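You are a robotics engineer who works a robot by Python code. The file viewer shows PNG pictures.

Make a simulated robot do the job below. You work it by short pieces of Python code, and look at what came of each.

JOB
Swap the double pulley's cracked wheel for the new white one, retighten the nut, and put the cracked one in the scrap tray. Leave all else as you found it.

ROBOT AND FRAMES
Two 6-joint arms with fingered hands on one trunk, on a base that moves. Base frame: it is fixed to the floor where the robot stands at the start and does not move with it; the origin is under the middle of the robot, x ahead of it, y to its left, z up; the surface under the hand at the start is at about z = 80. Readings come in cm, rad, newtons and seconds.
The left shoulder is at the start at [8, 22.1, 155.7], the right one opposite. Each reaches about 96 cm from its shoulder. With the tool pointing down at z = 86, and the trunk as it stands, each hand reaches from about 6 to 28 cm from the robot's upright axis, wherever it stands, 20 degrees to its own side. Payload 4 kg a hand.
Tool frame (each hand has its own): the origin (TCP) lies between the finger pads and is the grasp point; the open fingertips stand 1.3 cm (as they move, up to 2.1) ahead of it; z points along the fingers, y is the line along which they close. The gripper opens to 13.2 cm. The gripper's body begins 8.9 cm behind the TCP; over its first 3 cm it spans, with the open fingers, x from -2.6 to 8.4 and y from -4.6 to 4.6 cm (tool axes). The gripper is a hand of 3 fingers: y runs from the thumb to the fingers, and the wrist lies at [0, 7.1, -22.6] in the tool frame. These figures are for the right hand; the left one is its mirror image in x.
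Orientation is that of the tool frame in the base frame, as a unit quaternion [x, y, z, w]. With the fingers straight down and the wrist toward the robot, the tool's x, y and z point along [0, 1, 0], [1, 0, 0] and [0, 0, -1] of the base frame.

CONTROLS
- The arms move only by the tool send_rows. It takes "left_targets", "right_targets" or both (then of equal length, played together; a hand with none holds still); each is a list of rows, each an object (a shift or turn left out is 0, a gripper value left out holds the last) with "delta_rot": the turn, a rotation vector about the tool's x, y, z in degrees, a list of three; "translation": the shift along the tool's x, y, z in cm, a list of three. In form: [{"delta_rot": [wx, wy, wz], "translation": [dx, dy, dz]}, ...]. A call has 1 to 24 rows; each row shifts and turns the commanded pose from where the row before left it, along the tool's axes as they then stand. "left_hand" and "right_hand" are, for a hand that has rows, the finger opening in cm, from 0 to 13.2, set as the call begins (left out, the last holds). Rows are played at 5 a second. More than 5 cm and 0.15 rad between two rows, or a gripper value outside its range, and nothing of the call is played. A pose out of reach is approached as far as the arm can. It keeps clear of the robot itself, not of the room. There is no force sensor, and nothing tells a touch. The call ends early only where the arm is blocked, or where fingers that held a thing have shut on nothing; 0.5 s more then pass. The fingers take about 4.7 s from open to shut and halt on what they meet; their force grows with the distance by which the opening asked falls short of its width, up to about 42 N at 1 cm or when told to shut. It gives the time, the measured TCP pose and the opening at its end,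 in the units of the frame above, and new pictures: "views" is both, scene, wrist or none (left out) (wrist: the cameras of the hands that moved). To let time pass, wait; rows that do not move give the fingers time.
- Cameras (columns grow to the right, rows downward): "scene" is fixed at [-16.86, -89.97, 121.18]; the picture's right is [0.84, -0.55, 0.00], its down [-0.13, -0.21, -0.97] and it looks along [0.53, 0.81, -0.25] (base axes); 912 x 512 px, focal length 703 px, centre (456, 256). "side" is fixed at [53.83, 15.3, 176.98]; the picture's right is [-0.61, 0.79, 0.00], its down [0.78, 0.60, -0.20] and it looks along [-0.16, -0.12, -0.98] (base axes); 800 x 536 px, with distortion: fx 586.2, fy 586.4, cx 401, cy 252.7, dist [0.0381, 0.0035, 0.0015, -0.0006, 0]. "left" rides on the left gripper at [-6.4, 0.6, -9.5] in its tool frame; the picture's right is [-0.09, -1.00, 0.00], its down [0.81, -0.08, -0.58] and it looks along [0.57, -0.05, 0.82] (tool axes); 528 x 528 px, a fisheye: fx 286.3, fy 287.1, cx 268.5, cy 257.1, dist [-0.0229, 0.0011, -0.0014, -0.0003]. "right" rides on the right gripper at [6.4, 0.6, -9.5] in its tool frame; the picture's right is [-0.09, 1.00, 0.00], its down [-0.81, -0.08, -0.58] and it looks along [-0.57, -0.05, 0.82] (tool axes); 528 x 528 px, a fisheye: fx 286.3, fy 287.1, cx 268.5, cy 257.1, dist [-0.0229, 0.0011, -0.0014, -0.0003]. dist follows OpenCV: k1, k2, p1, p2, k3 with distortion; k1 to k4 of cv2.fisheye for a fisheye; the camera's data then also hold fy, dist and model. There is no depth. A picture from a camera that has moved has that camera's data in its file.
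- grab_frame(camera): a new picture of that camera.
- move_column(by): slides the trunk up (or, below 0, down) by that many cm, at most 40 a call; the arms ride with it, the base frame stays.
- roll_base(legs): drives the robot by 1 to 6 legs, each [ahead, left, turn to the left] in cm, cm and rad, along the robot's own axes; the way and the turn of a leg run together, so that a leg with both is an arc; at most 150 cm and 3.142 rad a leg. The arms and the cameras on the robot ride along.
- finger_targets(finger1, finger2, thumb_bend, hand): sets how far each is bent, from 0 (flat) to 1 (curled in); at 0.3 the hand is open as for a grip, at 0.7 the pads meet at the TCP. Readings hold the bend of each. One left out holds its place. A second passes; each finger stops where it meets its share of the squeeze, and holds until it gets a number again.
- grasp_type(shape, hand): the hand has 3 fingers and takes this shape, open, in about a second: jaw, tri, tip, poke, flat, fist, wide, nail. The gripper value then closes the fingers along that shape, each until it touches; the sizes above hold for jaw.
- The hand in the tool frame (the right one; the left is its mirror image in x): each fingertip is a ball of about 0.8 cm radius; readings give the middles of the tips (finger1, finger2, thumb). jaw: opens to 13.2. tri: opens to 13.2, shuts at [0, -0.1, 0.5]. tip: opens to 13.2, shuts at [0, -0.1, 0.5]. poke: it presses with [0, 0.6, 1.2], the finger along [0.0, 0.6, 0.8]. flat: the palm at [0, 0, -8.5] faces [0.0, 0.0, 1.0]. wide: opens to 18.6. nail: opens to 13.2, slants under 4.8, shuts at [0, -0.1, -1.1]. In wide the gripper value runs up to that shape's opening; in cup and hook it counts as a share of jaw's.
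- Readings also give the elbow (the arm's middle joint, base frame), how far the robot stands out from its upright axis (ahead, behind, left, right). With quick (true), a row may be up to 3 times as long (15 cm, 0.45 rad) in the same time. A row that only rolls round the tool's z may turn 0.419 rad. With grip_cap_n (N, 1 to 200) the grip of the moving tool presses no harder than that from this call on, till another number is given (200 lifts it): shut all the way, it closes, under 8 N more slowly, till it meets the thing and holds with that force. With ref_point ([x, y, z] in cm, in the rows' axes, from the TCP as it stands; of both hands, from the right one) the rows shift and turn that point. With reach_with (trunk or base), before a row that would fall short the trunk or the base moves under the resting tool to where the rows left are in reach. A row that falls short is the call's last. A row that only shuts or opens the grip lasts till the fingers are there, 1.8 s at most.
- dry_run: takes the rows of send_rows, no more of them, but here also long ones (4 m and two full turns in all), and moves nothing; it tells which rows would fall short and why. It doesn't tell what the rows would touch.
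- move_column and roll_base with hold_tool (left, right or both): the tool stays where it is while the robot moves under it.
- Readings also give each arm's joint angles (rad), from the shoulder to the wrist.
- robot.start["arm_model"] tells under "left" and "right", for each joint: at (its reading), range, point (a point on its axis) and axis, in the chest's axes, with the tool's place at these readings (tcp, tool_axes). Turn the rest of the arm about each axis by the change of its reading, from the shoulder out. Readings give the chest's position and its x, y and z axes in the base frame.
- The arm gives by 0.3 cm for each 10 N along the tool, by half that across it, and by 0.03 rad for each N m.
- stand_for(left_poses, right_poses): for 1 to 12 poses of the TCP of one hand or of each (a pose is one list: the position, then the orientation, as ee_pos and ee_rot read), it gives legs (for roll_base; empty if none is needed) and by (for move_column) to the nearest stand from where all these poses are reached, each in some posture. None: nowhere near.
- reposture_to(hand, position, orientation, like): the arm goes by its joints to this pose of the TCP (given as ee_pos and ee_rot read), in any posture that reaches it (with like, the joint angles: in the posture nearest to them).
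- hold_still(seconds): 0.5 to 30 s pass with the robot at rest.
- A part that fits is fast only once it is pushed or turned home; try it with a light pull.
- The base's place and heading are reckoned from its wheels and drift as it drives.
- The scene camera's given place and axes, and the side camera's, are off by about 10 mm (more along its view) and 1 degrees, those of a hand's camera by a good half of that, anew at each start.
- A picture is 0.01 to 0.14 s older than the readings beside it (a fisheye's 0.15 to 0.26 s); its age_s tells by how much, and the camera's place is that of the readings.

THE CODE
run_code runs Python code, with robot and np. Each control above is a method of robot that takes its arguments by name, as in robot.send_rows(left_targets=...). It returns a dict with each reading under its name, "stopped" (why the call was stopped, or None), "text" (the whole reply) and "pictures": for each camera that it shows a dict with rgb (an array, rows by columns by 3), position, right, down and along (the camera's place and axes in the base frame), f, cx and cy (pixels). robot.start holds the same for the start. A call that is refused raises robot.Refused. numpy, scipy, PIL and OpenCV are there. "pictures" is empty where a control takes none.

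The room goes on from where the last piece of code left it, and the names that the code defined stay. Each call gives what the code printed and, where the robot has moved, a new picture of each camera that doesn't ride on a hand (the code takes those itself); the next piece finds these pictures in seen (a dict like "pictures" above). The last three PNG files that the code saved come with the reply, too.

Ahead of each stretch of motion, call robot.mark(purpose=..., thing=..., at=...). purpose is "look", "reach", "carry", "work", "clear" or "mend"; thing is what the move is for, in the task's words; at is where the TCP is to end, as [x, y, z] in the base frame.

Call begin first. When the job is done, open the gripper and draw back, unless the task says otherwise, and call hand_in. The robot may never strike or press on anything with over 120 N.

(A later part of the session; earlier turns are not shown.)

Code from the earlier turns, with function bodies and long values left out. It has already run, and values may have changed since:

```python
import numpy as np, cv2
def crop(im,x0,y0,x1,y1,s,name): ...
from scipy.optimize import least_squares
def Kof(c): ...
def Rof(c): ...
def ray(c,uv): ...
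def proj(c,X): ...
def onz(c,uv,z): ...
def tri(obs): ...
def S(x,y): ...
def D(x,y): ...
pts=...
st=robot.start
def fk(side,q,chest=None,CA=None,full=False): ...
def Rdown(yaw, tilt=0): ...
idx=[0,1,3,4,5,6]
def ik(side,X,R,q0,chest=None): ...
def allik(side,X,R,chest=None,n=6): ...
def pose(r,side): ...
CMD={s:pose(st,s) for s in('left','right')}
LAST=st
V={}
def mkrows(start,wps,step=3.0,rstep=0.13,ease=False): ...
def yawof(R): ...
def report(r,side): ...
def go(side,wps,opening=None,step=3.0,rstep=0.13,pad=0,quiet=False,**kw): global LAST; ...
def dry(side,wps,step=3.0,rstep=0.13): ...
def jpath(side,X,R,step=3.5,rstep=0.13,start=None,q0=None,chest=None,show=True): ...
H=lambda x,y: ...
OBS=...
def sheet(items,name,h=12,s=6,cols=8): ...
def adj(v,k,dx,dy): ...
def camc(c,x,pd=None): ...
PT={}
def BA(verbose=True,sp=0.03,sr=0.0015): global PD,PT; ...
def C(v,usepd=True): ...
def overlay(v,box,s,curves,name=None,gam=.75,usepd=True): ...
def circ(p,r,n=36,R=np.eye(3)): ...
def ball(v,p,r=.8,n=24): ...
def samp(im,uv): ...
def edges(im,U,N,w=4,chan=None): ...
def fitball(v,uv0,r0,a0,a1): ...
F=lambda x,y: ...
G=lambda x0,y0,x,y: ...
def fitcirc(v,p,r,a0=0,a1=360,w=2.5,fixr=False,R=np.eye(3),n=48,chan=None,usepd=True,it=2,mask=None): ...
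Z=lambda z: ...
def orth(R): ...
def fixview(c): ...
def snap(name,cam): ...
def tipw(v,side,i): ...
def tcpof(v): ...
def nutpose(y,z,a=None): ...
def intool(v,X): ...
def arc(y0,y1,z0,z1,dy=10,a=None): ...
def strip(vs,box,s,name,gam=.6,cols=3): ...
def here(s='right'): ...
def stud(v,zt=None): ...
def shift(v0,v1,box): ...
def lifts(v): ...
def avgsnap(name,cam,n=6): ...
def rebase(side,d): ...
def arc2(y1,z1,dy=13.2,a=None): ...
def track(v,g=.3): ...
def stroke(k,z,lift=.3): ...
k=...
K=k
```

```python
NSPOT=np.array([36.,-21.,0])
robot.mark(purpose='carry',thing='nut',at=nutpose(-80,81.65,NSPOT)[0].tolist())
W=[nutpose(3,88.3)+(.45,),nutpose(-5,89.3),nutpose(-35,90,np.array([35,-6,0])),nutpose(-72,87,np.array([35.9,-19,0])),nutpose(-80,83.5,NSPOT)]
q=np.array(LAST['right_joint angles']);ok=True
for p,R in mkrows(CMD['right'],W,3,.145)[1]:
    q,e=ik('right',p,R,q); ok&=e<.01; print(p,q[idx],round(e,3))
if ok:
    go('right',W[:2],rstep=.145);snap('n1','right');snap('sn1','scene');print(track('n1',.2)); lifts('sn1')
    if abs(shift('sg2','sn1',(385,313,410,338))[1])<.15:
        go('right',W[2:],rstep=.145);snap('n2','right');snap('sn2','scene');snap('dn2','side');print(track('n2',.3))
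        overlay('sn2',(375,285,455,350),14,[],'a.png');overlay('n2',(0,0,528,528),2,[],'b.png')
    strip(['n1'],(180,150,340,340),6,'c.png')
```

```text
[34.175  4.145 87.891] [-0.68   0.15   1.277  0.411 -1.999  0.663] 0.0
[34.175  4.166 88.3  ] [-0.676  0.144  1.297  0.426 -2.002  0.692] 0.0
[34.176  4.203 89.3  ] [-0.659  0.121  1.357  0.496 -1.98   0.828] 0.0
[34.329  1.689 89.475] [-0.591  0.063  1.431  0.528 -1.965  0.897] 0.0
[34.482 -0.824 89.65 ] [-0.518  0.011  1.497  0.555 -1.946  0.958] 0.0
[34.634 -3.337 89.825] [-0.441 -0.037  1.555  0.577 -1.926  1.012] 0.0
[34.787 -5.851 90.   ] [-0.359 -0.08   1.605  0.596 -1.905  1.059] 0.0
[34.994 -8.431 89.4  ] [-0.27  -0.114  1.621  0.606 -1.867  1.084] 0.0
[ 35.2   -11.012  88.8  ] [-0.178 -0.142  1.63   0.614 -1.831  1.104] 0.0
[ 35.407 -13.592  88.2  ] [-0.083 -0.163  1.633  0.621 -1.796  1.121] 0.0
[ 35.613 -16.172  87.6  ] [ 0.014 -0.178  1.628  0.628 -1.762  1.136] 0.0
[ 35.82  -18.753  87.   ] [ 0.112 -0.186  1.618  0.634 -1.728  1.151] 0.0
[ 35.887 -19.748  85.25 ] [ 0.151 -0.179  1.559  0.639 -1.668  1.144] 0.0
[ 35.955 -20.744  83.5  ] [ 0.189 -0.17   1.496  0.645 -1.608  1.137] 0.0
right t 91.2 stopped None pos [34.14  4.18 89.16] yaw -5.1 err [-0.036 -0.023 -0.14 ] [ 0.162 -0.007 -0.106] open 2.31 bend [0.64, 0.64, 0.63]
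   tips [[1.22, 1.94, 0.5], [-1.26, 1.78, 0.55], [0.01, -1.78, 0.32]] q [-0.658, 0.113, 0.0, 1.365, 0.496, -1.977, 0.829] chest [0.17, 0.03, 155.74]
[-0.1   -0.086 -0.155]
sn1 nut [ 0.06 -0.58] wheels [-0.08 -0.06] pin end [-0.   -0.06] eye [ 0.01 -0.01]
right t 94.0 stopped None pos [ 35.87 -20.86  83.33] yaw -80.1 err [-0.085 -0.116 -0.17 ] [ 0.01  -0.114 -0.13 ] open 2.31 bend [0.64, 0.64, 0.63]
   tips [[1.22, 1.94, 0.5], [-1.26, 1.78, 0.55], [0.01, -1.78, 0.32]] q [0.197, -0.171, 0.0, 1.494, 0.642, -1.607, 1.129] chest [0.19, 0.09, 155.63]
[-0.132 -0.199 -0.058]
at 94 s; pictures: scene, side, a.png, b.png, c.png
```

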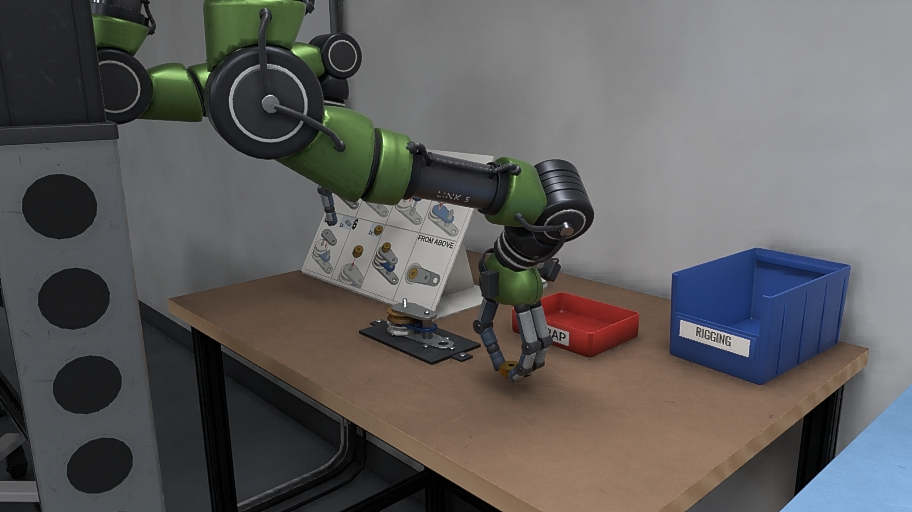

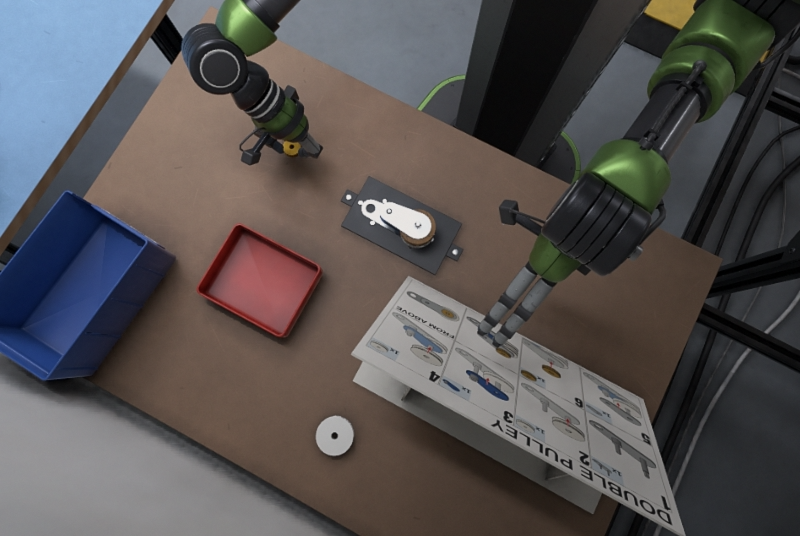

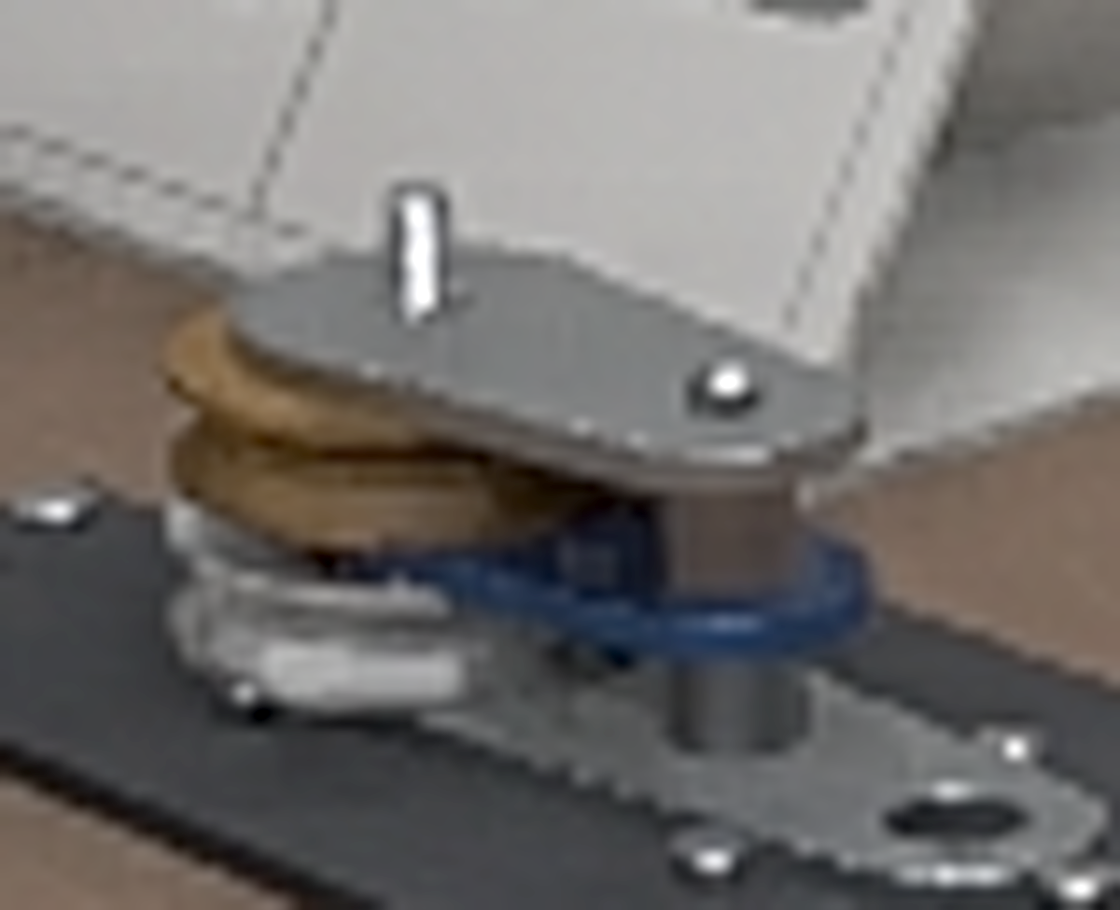

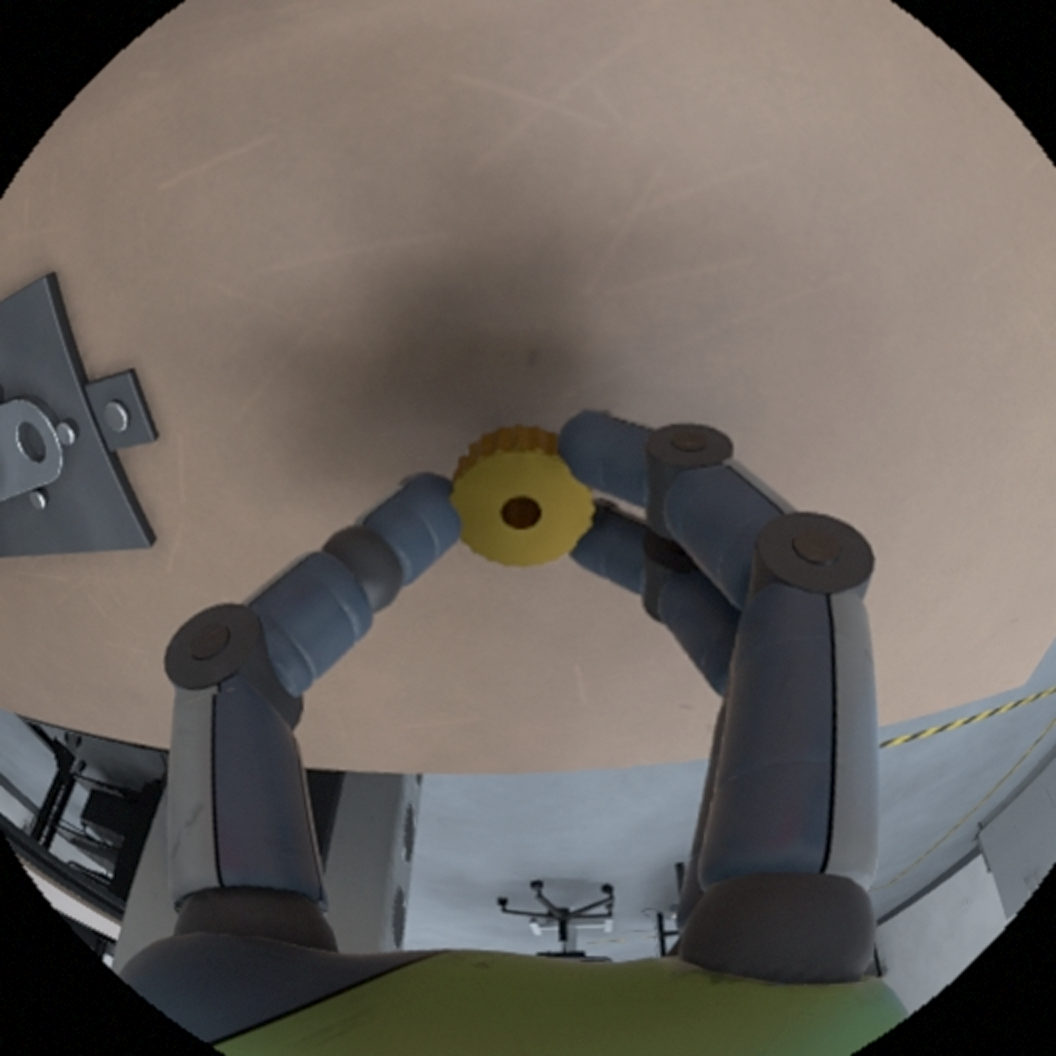

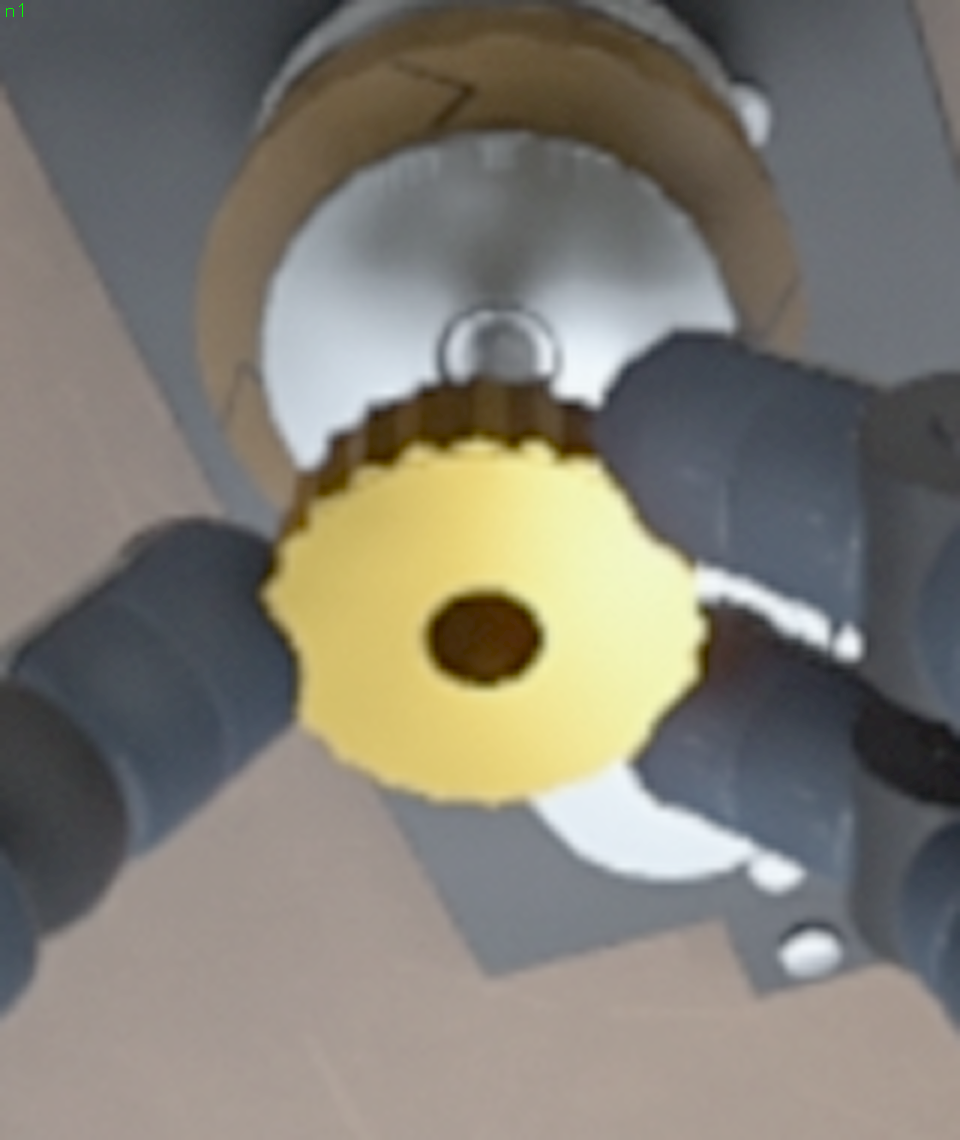

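```python
def line(a,b,n=20): return np.linspace(a,b,n)
cs=[PT[k] for k in('c1','c2','c4','c3')]
def rect(z,n=20): return np.vstack([line(np.r_[cs[i][:2],z],np.r_[cs[(i+1)%4][:2],z],n) for i in range(4)])
overlay('n2',(0,125,100,290),8,[rect(80.47,12),rect(80.0,12)]+[PT[k] for k in PT],'a.png')
avgsnap('sn2','scene')
overlay('sn2',(355,290,485,370),10,[rect(80.47,8),rect(80.0,8)],'b.png')
print(tri([(C('sn2'),np.array([508,366.5])),(C('dn2'),np.array([291.5,147.5]))]), V['n2']['tcp'][0])
```

```text
(array([ 35.997, -21.054,  83.127]), [array([ 1.7, -0.1]), array([ 1.3, -0.3])]) [ 35.823 -20.943  83.442]
at 94 s; pictures: a.png, b.png
```

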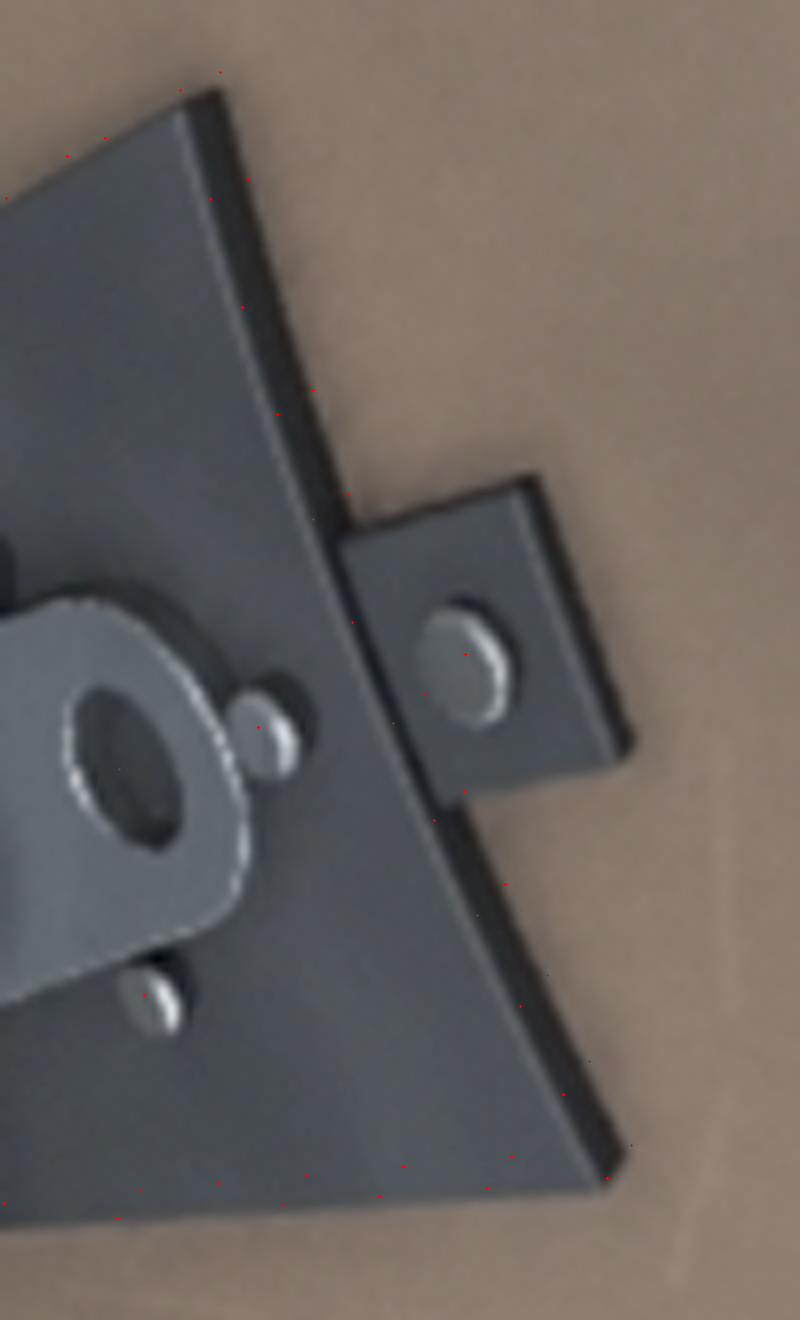

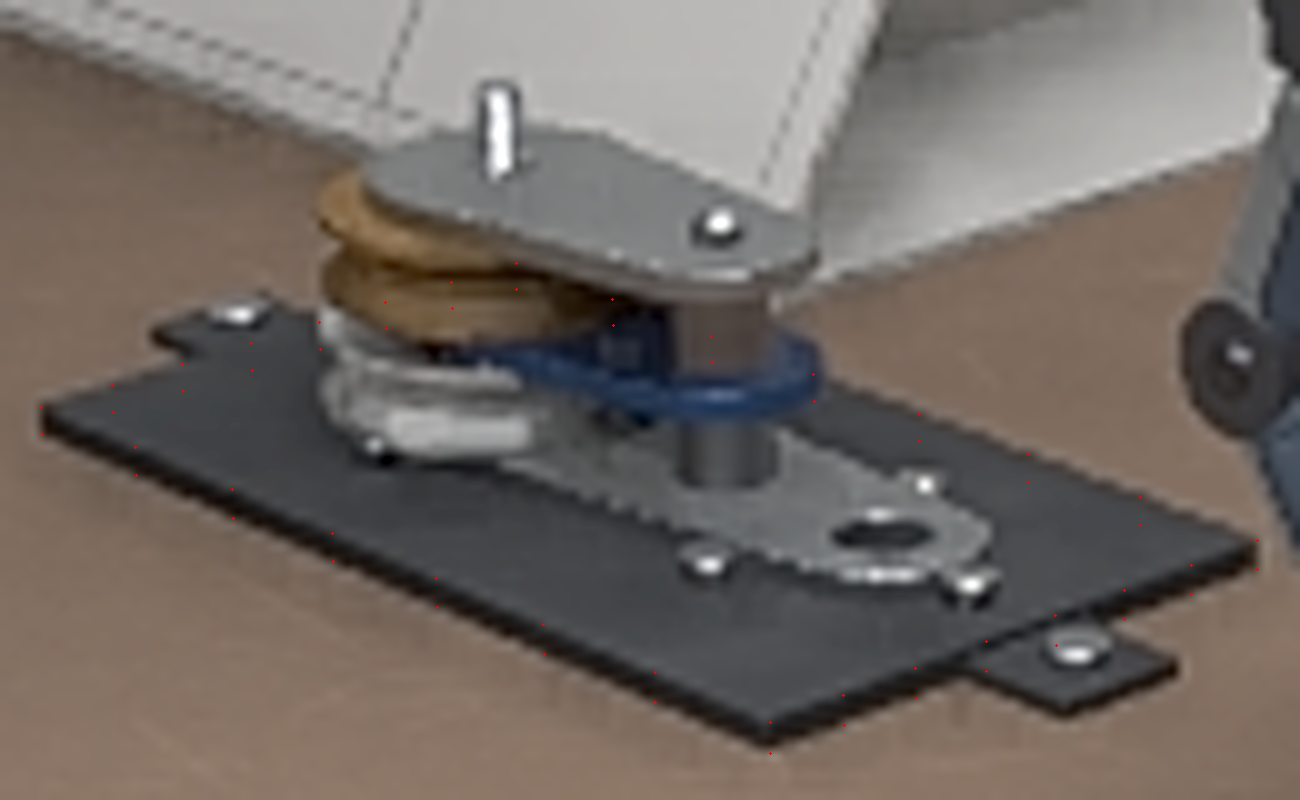

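```python
go('right',[nutpose(-80,82.2,NSPOT)+(.7,),nutpose(-80,81.72,NSPOT)+(.25,)]);snap('n3','right');snap('sn3','scene');print(V['n3']['tcp'][0]-CMD['right'][0],stud('n2'),stud('n3'))
robot.mark(purpose='clear',thing='nut',at=[36,-20,89])
go('right',[here(),nutpose(-80,85,NSPOT)+(1.2,),([36,-20,89],Rdown(-80))],opening=4.6);snap('n4','right');snap('sn4','scene');snap('dn4','side');print(track('n4',.3))
strip(['n3','n4'],(150,130,380,330),3,'a.png')
BD={k:tri([(C('scene0'),np.array(a)),(C('side0'),np.array(b))])[0] for k,(a,b) in {'BR':((437,316),(409,276)),'TR':((493,156),(351,355)),'BL':((301,271),(644,398)),'foot':((509,295),(353,382)),'t1':((513,311),(321,268)),'t2':((590,334),(239,225)),'t3':((638,313),(199,291)),'t4':((561,293),(284,337))}.items()}
print(BD, tri([(C('scene0'),pts['new'][0]),(C('side0'),pts['new'][1])]))
def boarddist(X):
    u=BD['BL']-BD['BR'];w=BD['TR']-BD['BR'];d=X-BD['BR']
    return np.linalg.norm(d-np.clip(d@u/(u@u),0,1)*u-np.clip(d@w/(w@w),0,1)*w)
def clearance(side,poses,op=13.2,q=None,chest=None):
    q=np.array(LAST[side+'_joint angles']) if q is None else q; chest=np.array(LAST['chest position']) if chest is None else chest; sg=1 if side=='right' else -1
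    for p,R in poses:
        q,e=ik(side,p,R,q,chest); _,_,J=fk(side,q,chest,full=True)
        T=[p+R@np.array(t) for t in([1.2,op/2+.8,.5],[-1.2,op/2+.8,.5],[0,-op/2-.8,.4])]
        print(p,'yaw %.0f'%yawof(R),q[idx].round(2),'e %.2f'%e,'tips %.1f minz %.1f cam %.1f hand %.1f forearm %.1f'%(min(map(boarddist,T)),min(t[2] for t in T),boarddist(p+R@np.array([sg*7.5,.6,-11])),min(boarddist(x) for x in line(p+R@np.array([0,0,-10]),J[5],6)),min(boarddist(x) for x in line(J[3],J[5],30))))
WL=jpath('left',[35,1.5,94],Rdown(-160),show=False)
clearance('left',WL)
```

```text
right t 95.2 stopped None pos [ 35.89 -20.76  81.78] yaw -80.1 err [-0.065 -0.016  0.06 ] [-0.114 -0.01  -0.13 ] open 2.31 bend [0.64, 0.64, 0.63]
   tips [[1.22, 1.94, 0.5], [-1.26, 1.78, 0.55], [0.01, -1.78, 0.32]] q [0.19, -0.154, 0.0, 1.424, 0.642, -1.562, 1.105] chest [0.19, 0.09, 155.63]
[-0.107 -0.02   0.011] {'hole': array([-0.039,  0.237,  0.05 ]), 'r': np.float64(0.429), 'edge': np.float64(0.44), 'px': array([260.1, 256.1])} {'hole': array([-0.039,  0.236,  0.05 ]), 'r': np.float64(0.426), 'edge': np.float64(0.44), 'px': array([260.1, 256.1])}
right t 97.8 stopped None pos [ 36.05 -19.96  88.92] yaw -80.0 err [ 0.05  0.04 -0.08] [-0.124  0.104 -0.016] open 4.7 bend [0.56, 0.56, 0.55]
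   tips [[1.23, 3.14, 0.41], [-1.18, 3.19, 0.43], [0.04, -3.25, 0.37]] q [0.164, -0.213, 0.0, 1.7, 0.658, -1.717, 1.257] chest [0.17, 0.11, 155.63]
[ 0.013  0.018 -0.117]
{'BR': array([41.688,  7.357, 80.768]), 'TR': array([ 56.223,  10.188, 106.451]), 'BL': array([34.093, 48.933, 80.365]), 'foot': array([60.361, 10.881, 80.066]), 't1': array([49.33 , -4.305, 83.393]), 't2': array([ 51.88 , -19.322,  83.602]), 't3': array([ 63.998, -17.272,  83.769]), 't4': array([61.481, -1.99 , 83.557])} (array([68.335, 13.658, 81.367]), [array([-0.2,  0. ]), array([-0.3,  0.1])])
[37.768 20.721 99.991] yaw -8 [-0.05 -0.35  2.15 -0.03 -1.97 -0.09] e 0.00 tips 6.8 minz 96.0 cam 21.9 hand 19.4 forearm 27.1
[38.414 19.327 99.718] yaw -16 [-0.09 -0.34  2.13 -0.07 -1.94 -0.19] e 0.00 tips 6.6 minz 95.6 cam 22.1 hand 18.9 forearm 26.8
[38.915 17.898 99.434] yaw -25 [-0.13 -0.33  2.11 -0.1  -1.91 -0.28] e 0.00 tips 6.6 minz 95.2 cam 22.3 hand 18.4 forearm 26.5
[39.212 16.741 99.198] yaw -31 [-0.16 -0.33  2.1  -0.13 -1.88 -0.36] e 0.00 tips 6.7 minz 95.0 cam 22.4 hand 18.0 forearm 26.4
[39.456 15.296 98.888] yaw -40 [-0.21 -0.32  2.08 -0.16 -1.85 -0.46] e 0.00 tips 7.1 minz 94.7 cam 22.6 hand 17.7 forearm 26.2
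[39.563 13.869 98.562] yaw -48 [-0.25 -0.31  2.07 -0.19 -1.82 -0.55] e 0.00 tips 7.6 minz 94.4 cam 22.8 hand 17.4 forearm 26.1
[39.556 12.752 98.287] yaw -55 [-0.28 -0.3   2.05 -0.22 -1.8  -0.63] e 0.00 tips 8.1 minz 94.2 cam 22.9 hand 17.1 forearm 26.1
[39.442 11.402 97.928] yaw -64 [-0.32 -0.3   2.04 -0.25 -1.77 -0.72] e 0.00 tips 9.1 minz 94.0 cam 23.0 hand 16.9 forearm 26.1
[39.223 10.117 97.553] yaw -72 [-0.36 -0.29  2.02 -0.28 -1.74 -0.82] e 0.00 tips 8.8 minz 93.8 cam 23.0 hand 16.8 forearm 26.1
[38.983  9.144 97.243] yaw -79 [-0.4  -0.28  2.01 -0.31 -1.71 -0.9 ] e 0.00 tips 8.5 minz 93.6 cam 23.0 hand 16.7 forearm 26.2
[38.616  8.007 96.848] yaw -87 [-0.44 -0.27  1.99 -0.34 -1.68 -0.99] e 0.00 tips 8.1 minz 93.4 cam 22.9 hand 16.6 forearm 26.3
[38.282  7.166 96.528] yaw -93 [-0.47 -0.27  1.98 -0.37 -1.65 -1.07] e 0.00 tips 7.8 minz 93.3 cam 22.8 hand 16.6 forearm 26.5
[37.828  6.202 96.129] yaw -101 [-0.52 -0.26  1.96 -0.4  -1.62 -1.16] e 0.00 tips 7.5 minz 93.2 cam 22.6 hand 16.6 forearm 26.8
[37.45   5.503 95.816] yaw -107 [-0.55 -0.25  1.95 -0.43 -1.6  -1.24] e 0.00 tips 7.2 minz 93.2 cam 22.5 hand 16.6 forearm 27.0
[37.07   4.867 95.511] yaw -114 [-0.58 -0.24  1.93 -0.45 -1.57 -1.32] e 0.00 tips 7.1 minz 93.1 cam 22.3 hand 16.7 forearm 27.3
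[36.607  4.156 95.151] yaw -121 [-0.62 -0.24  1.92 -0.48 -1.54 -1.41] e 0.00 tips 6.9 minz 93.1 cam 22.0 hand 16.8 forearm 27.7
[36.257  3.649 94.885] yaw -127 [-0.66 -0.23  1.9  -0.51 -1.52 -1.49] e 0.00 tips 6.7 minz 93.1 cam 21.7 hand 17.0 forearm 28.1
[35.859  3.083 94.587] yaw -135 [-0.7  -0.22  1.89 -0.54 -1.49 -1.58] e 0.00 tips 6.6 minz 93.1 cam 21.4 hand 17.2 forearm 28.6
[35.583  2.675 94.384] yaw -141 [-0.73 -0.21  1.87 -0.57 -1.46 -1.66] e 0.00 tips 6.6 minz 93.2 cam 21.1 hand 17.5 forearm 29.1
[35.349  2.296 94.217] yaw -146 [-0.77 -0.21  1.86 -0.6  -1.44 -1.74] e 0.00 tips 6.7 minz 93.3 cam 20.8 hand 17.8 forearm 29.7
[35.123  1.85  94.067] yaw -154 [-0.81 -0.2   1.84 -0.63 -1.41 -1.83] e 0.00 tips 7.0 minz 93.4 cam 20.5 hand 18.3 forearm 30.4
[35.   1.5 94. ] yaw -160 [-0.84 -0.19  1.83 -0.65 -1.38 -1.91] e 0.00 tips 7.5 minz 93.5 cam 20.3 hand 18.8 forearm 31.1
at 98 s; pictures: scene, side, a.png
```

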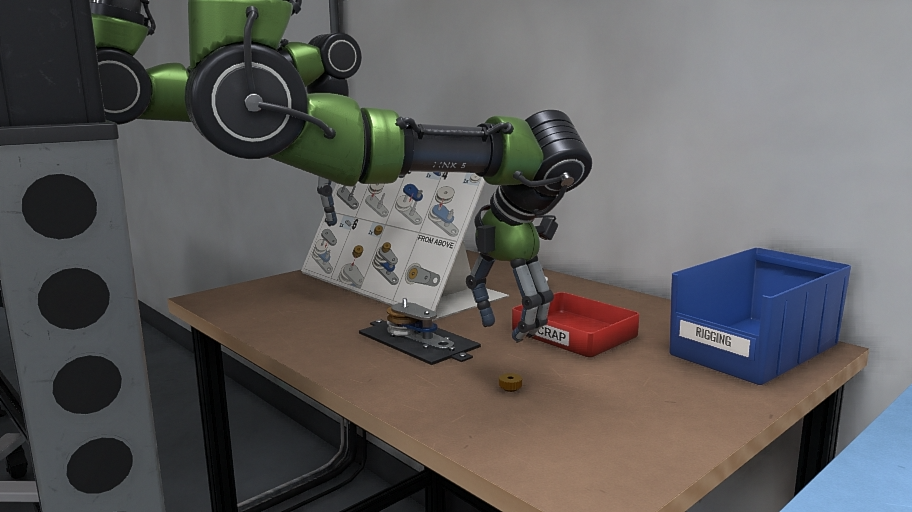

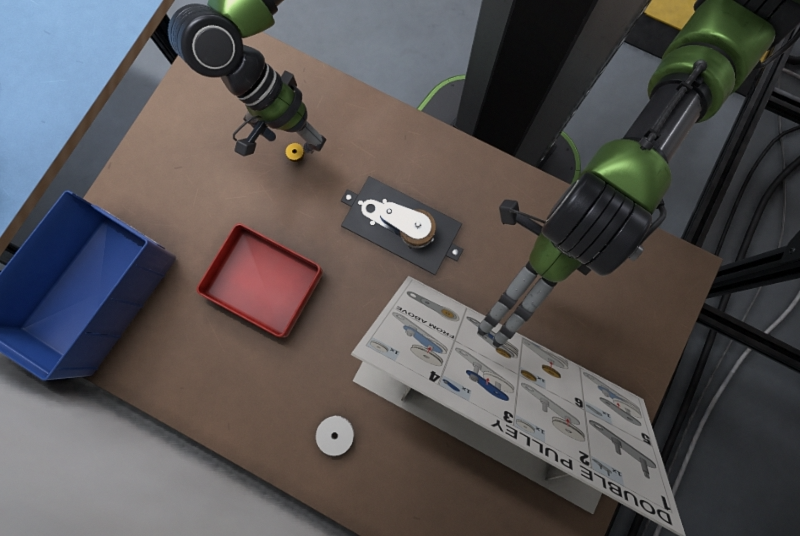

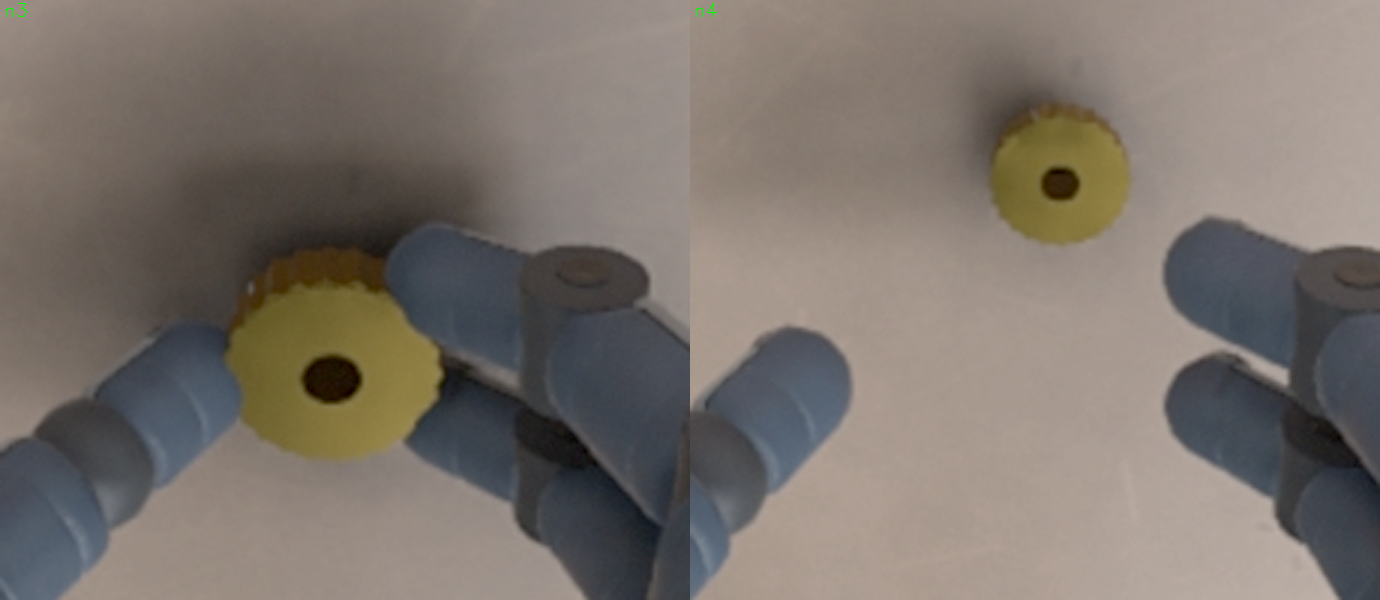

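```python
CMD['left']=((pose(LAST,'left')[0]+pose(st,'left')[0])/2,orth(pose(LAST,'left')[1]+pose(st,'left')[1]))
WL=jpath('left',[35,.8,92.5],Rdown(-163),show=False)
d=robot.dry_run(left_targets=mkrows(CMD['left'],WL,4.9,.149)[0][:24]);print(len(WL),d['text'])
if 'every row' in d['text']:
    robot.mark(purpose='reach',thing='top plate',at=[35.2,-.1,85.3])
    go('left',WL[:13],opening=8,step=4.9,rstep=.149);snap('l1','left');snap('sl1','scene');print(track('l1',.4))
    go('left',WL[13:],opening=5.6,step=4.9,rstep=.149);snap('l2','left');snap('sl2','scene');snap('dl2','side');print(track('l2',.4))
    overlay('l1',(0,0,528,528),2,[PT[k] for k in PT],'a.png');overlay('l2',(0,0,528,528),2,[PT[k] for k in PT],'b.png')
```

```text
23 every row is in reach
left fingertips at the last pose, as now bent (base frame): [[27.6, -0.3, 92.0], [28.3, -2.6, 92.0], [42.2, 3.0, 92.1]]
left t 101.6 stopped None pos [38.24  6.41 95.49] yaw -97.9 err [ 0.022  0.039 -0.024] [ 0.216 -0.145  0.057] open 8.07 bend [0.46, 0.46, 0.45]
   tips [[-1.17, 4.77, 0.48], [1.13, 4.88, 0.55], [-0.04, -4.85, 0.51]] q [-0.501, -0.267, 0.0, 1.948, -0.382, -1.607, -1.105] chest [0.2, 0.08, 155.63]
[0.029 0.092 0.025]
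left t 104.3 stopped None pos [35.07  0.75 92.53] yaw -162.9 err [ 0.07 -0.05  0.03] [-0.    -0.     0.086] open 5.58 bend [0.53, 0.53, 0.53]
   tips [[-1.14, 3.68, 0.55], [1.19, 3.53, 0.51], [0.01, -3.65, 0.37]] q [-0.86, -0.19, 0.0, 1.784, -0.653, -1.326, -1.909] chest [0.12, -0.09, 155.7]
[ 0.074 -0.053  0.064]
at 104 s; pictures: scene, side, a.png, b.png
```

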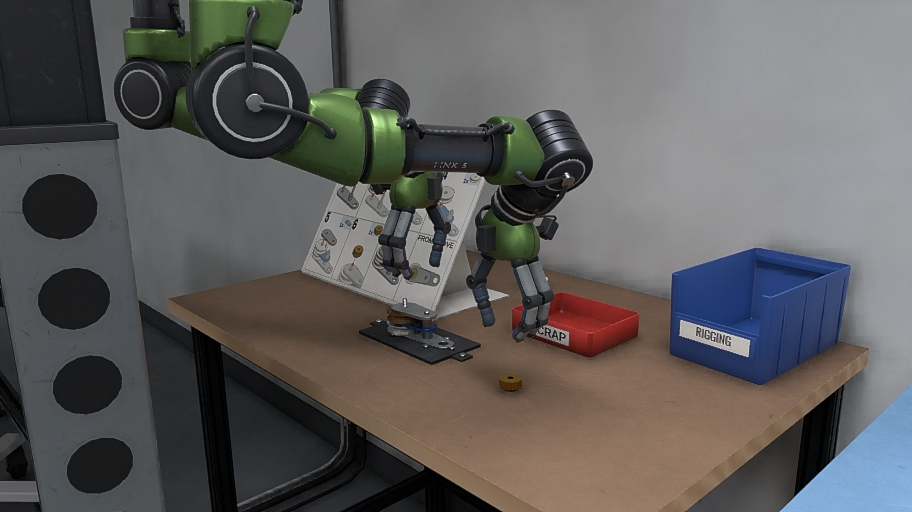

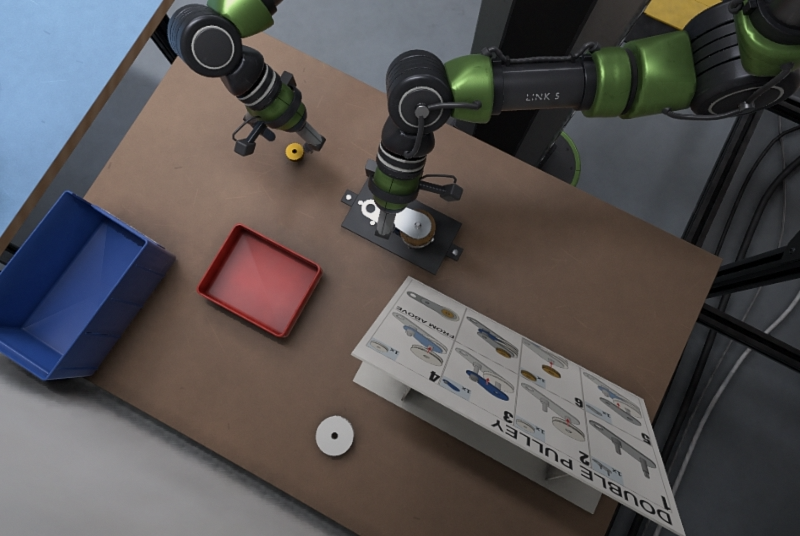

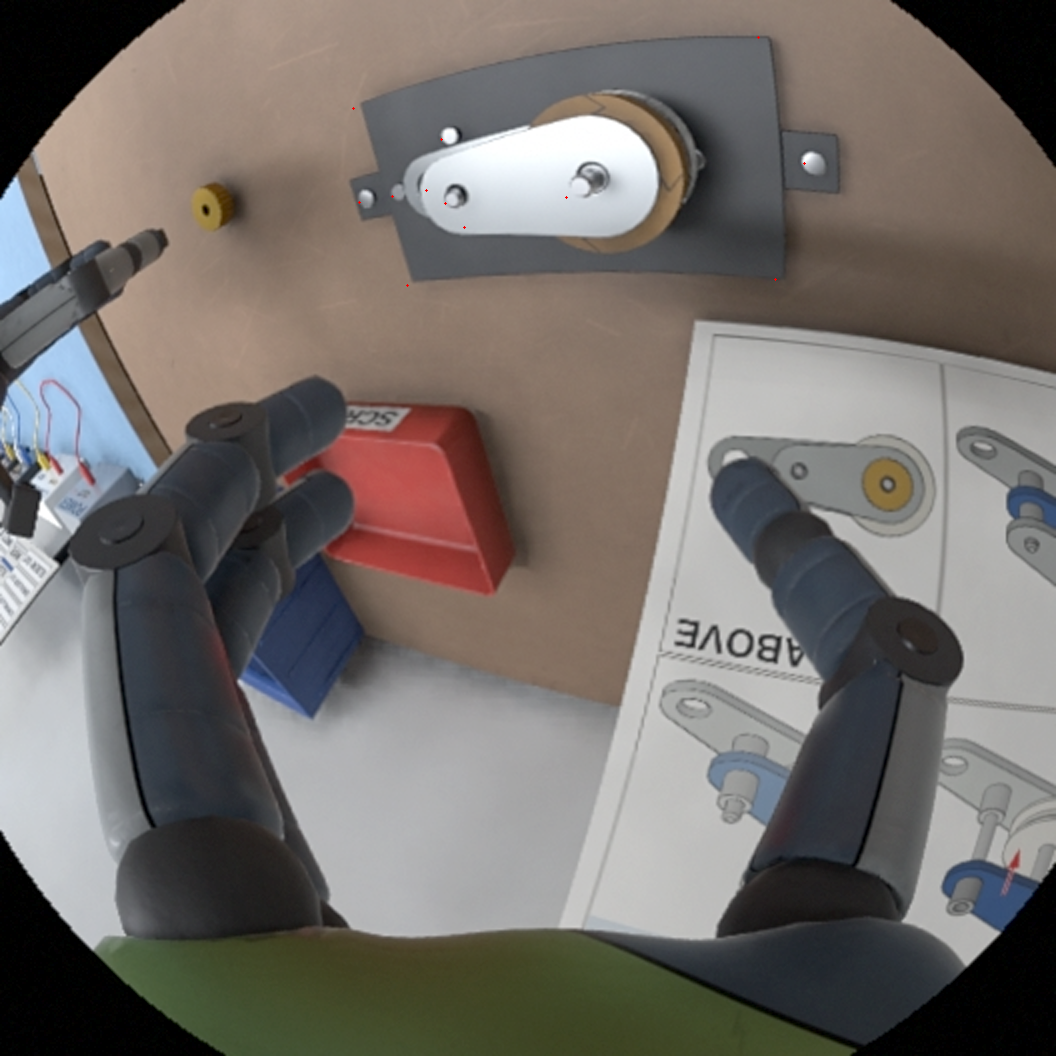

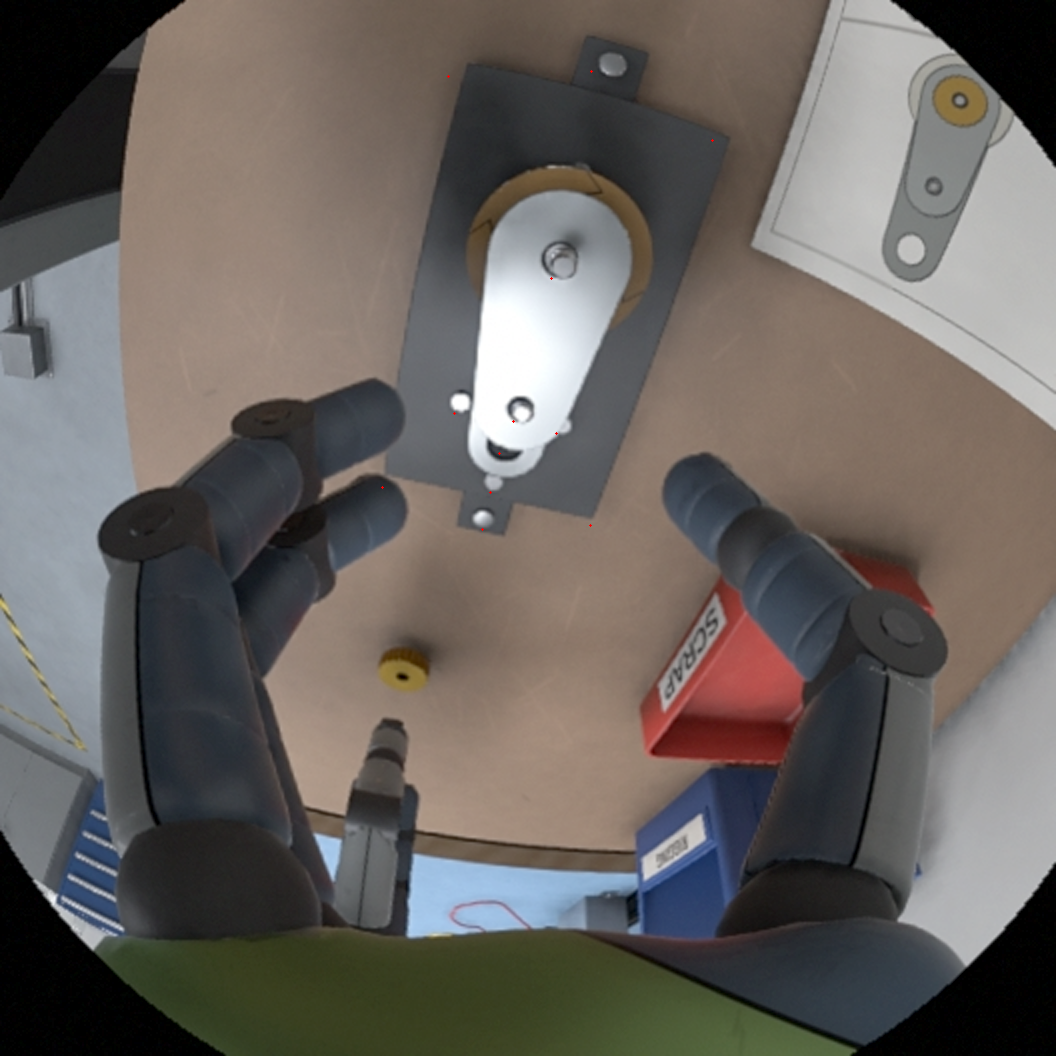

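```python
OBS['l1']=dict(screwR=H(366,198),screwL=H(813,163),pegB=H(398,192),pegC=H(449,135),c1=H(361,103),c2=H(413,281),c3=H(770,39),c4=H(783,278),nutT=H(206,210),stud=H(579,187),pin2=H(453,197))
OBS['l2']=dict(screwR=H(483,518),screwL=H(612,64),pegB=H(493,483),pegC=H(460,402),c2=H(593,517),c3=H(468,63),c4=H(729,137),nutT=H(402,677),stud=H(563,266),pin2=H(521,412))
OBS['r7']=dict(screwL=H(476,158),screwR=H(582,672),c3=H(319,246),c4=H(668,178),c1=H(467,666))
T3=lambda x,y:np.array([100+(x+.5)/3-.5,60+(y+.5)/3-.5])
OBS['r6']=dict(screwL=T3(172,484),pegA=T3(846,262),pegB=T3(996,349),c4=T3(146,260),c2=T3(1028,118),c1=T3(1011,526))
T8=lambda x,y:np.array([(x+.5)/8-.5,125+(y+.5)/8-.5])
OBS['n2']=dict(screwR=T8(463,666),pegB=T8(262,735),pegC=T8(153,1001),c2=T8(180,105),c1=T8(604,1191))
OBS['n4']=dict(nutT=np.array([150+(1060-690+.5)/3-.5,130+184.5/3-.5]))
OBS['dn4']=dict(nutT=np.array([294.4,151.]));OBS['sn4']=dict(nutT=np.array([510.5,377.6]),stud=np.array([355+49.8-.45,290+8.6-.45]))
new=['l1','l2','r7','r6','n2','n4','dn4','sn4']
sheet([(v,k,uv) for v in new for k,uv in OBS[v].items()],'a.png')
def fitball(v,uv0,r0,a0,a1,chan=[1,.3,0]):
    a=np.radians(np.linspace(a0,a1,25)); N=np.c_[np.cos(a),np.sin(a)]
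    E,m=edges(V[v]['rgb'],uv0+r0*N,N,4,chan=chan); c=V[v]; d=ray(c,E)
    s=least_squares(lambda x:(np.arccos(d@ray(c,x[:2]))*286-x[2]),np.r_[uv0,r0],loss='soft_l1',f_scale=.3,diff_step=1e-4)
    return s.x,np.std(s.fun)
LT={}
for v,L in{'l2':[(H(370,413),17.5,-80,55),(H(375,509),16,-60,55),(H(698,488),17.5,150,280)],'l1':[(H(312,411),17.5,-80,55),(H(322,505),16,-70,55),(H(747,493),17.5,155,280)]}.items():
  for i,(uv,r0,a0,a1) in enumerate(L):
    x,e=fitball(v,uv,r0,a0,a1); LT[v,i]=x[:2]; print(v,i,x,e,proj(C(v),tipw(v,'left',i)))
```

```text
l2 0 [183.315 207.892  18.732] 0.19624189396154768 [175.278 214.717]
l2 1 [186.578 254.33   16.756] 0.11466730279573398 [182.196 260.848]
l2 2 [350.588 246.598  20.023] 0.19595750581760996 [343.543 253.295]
l1 0 [155.065 206.193  17.895] 0.21622285780194095 [150.813 213.679]
l1 1 [161.401 251.089  15.186] 0.17565199452074462 [155.131 257.045]
l1 2 [373.868 248.135  19.471] 0.2666994576679634 [367.571 252.735]
at 104 s; pictures: a.png
```

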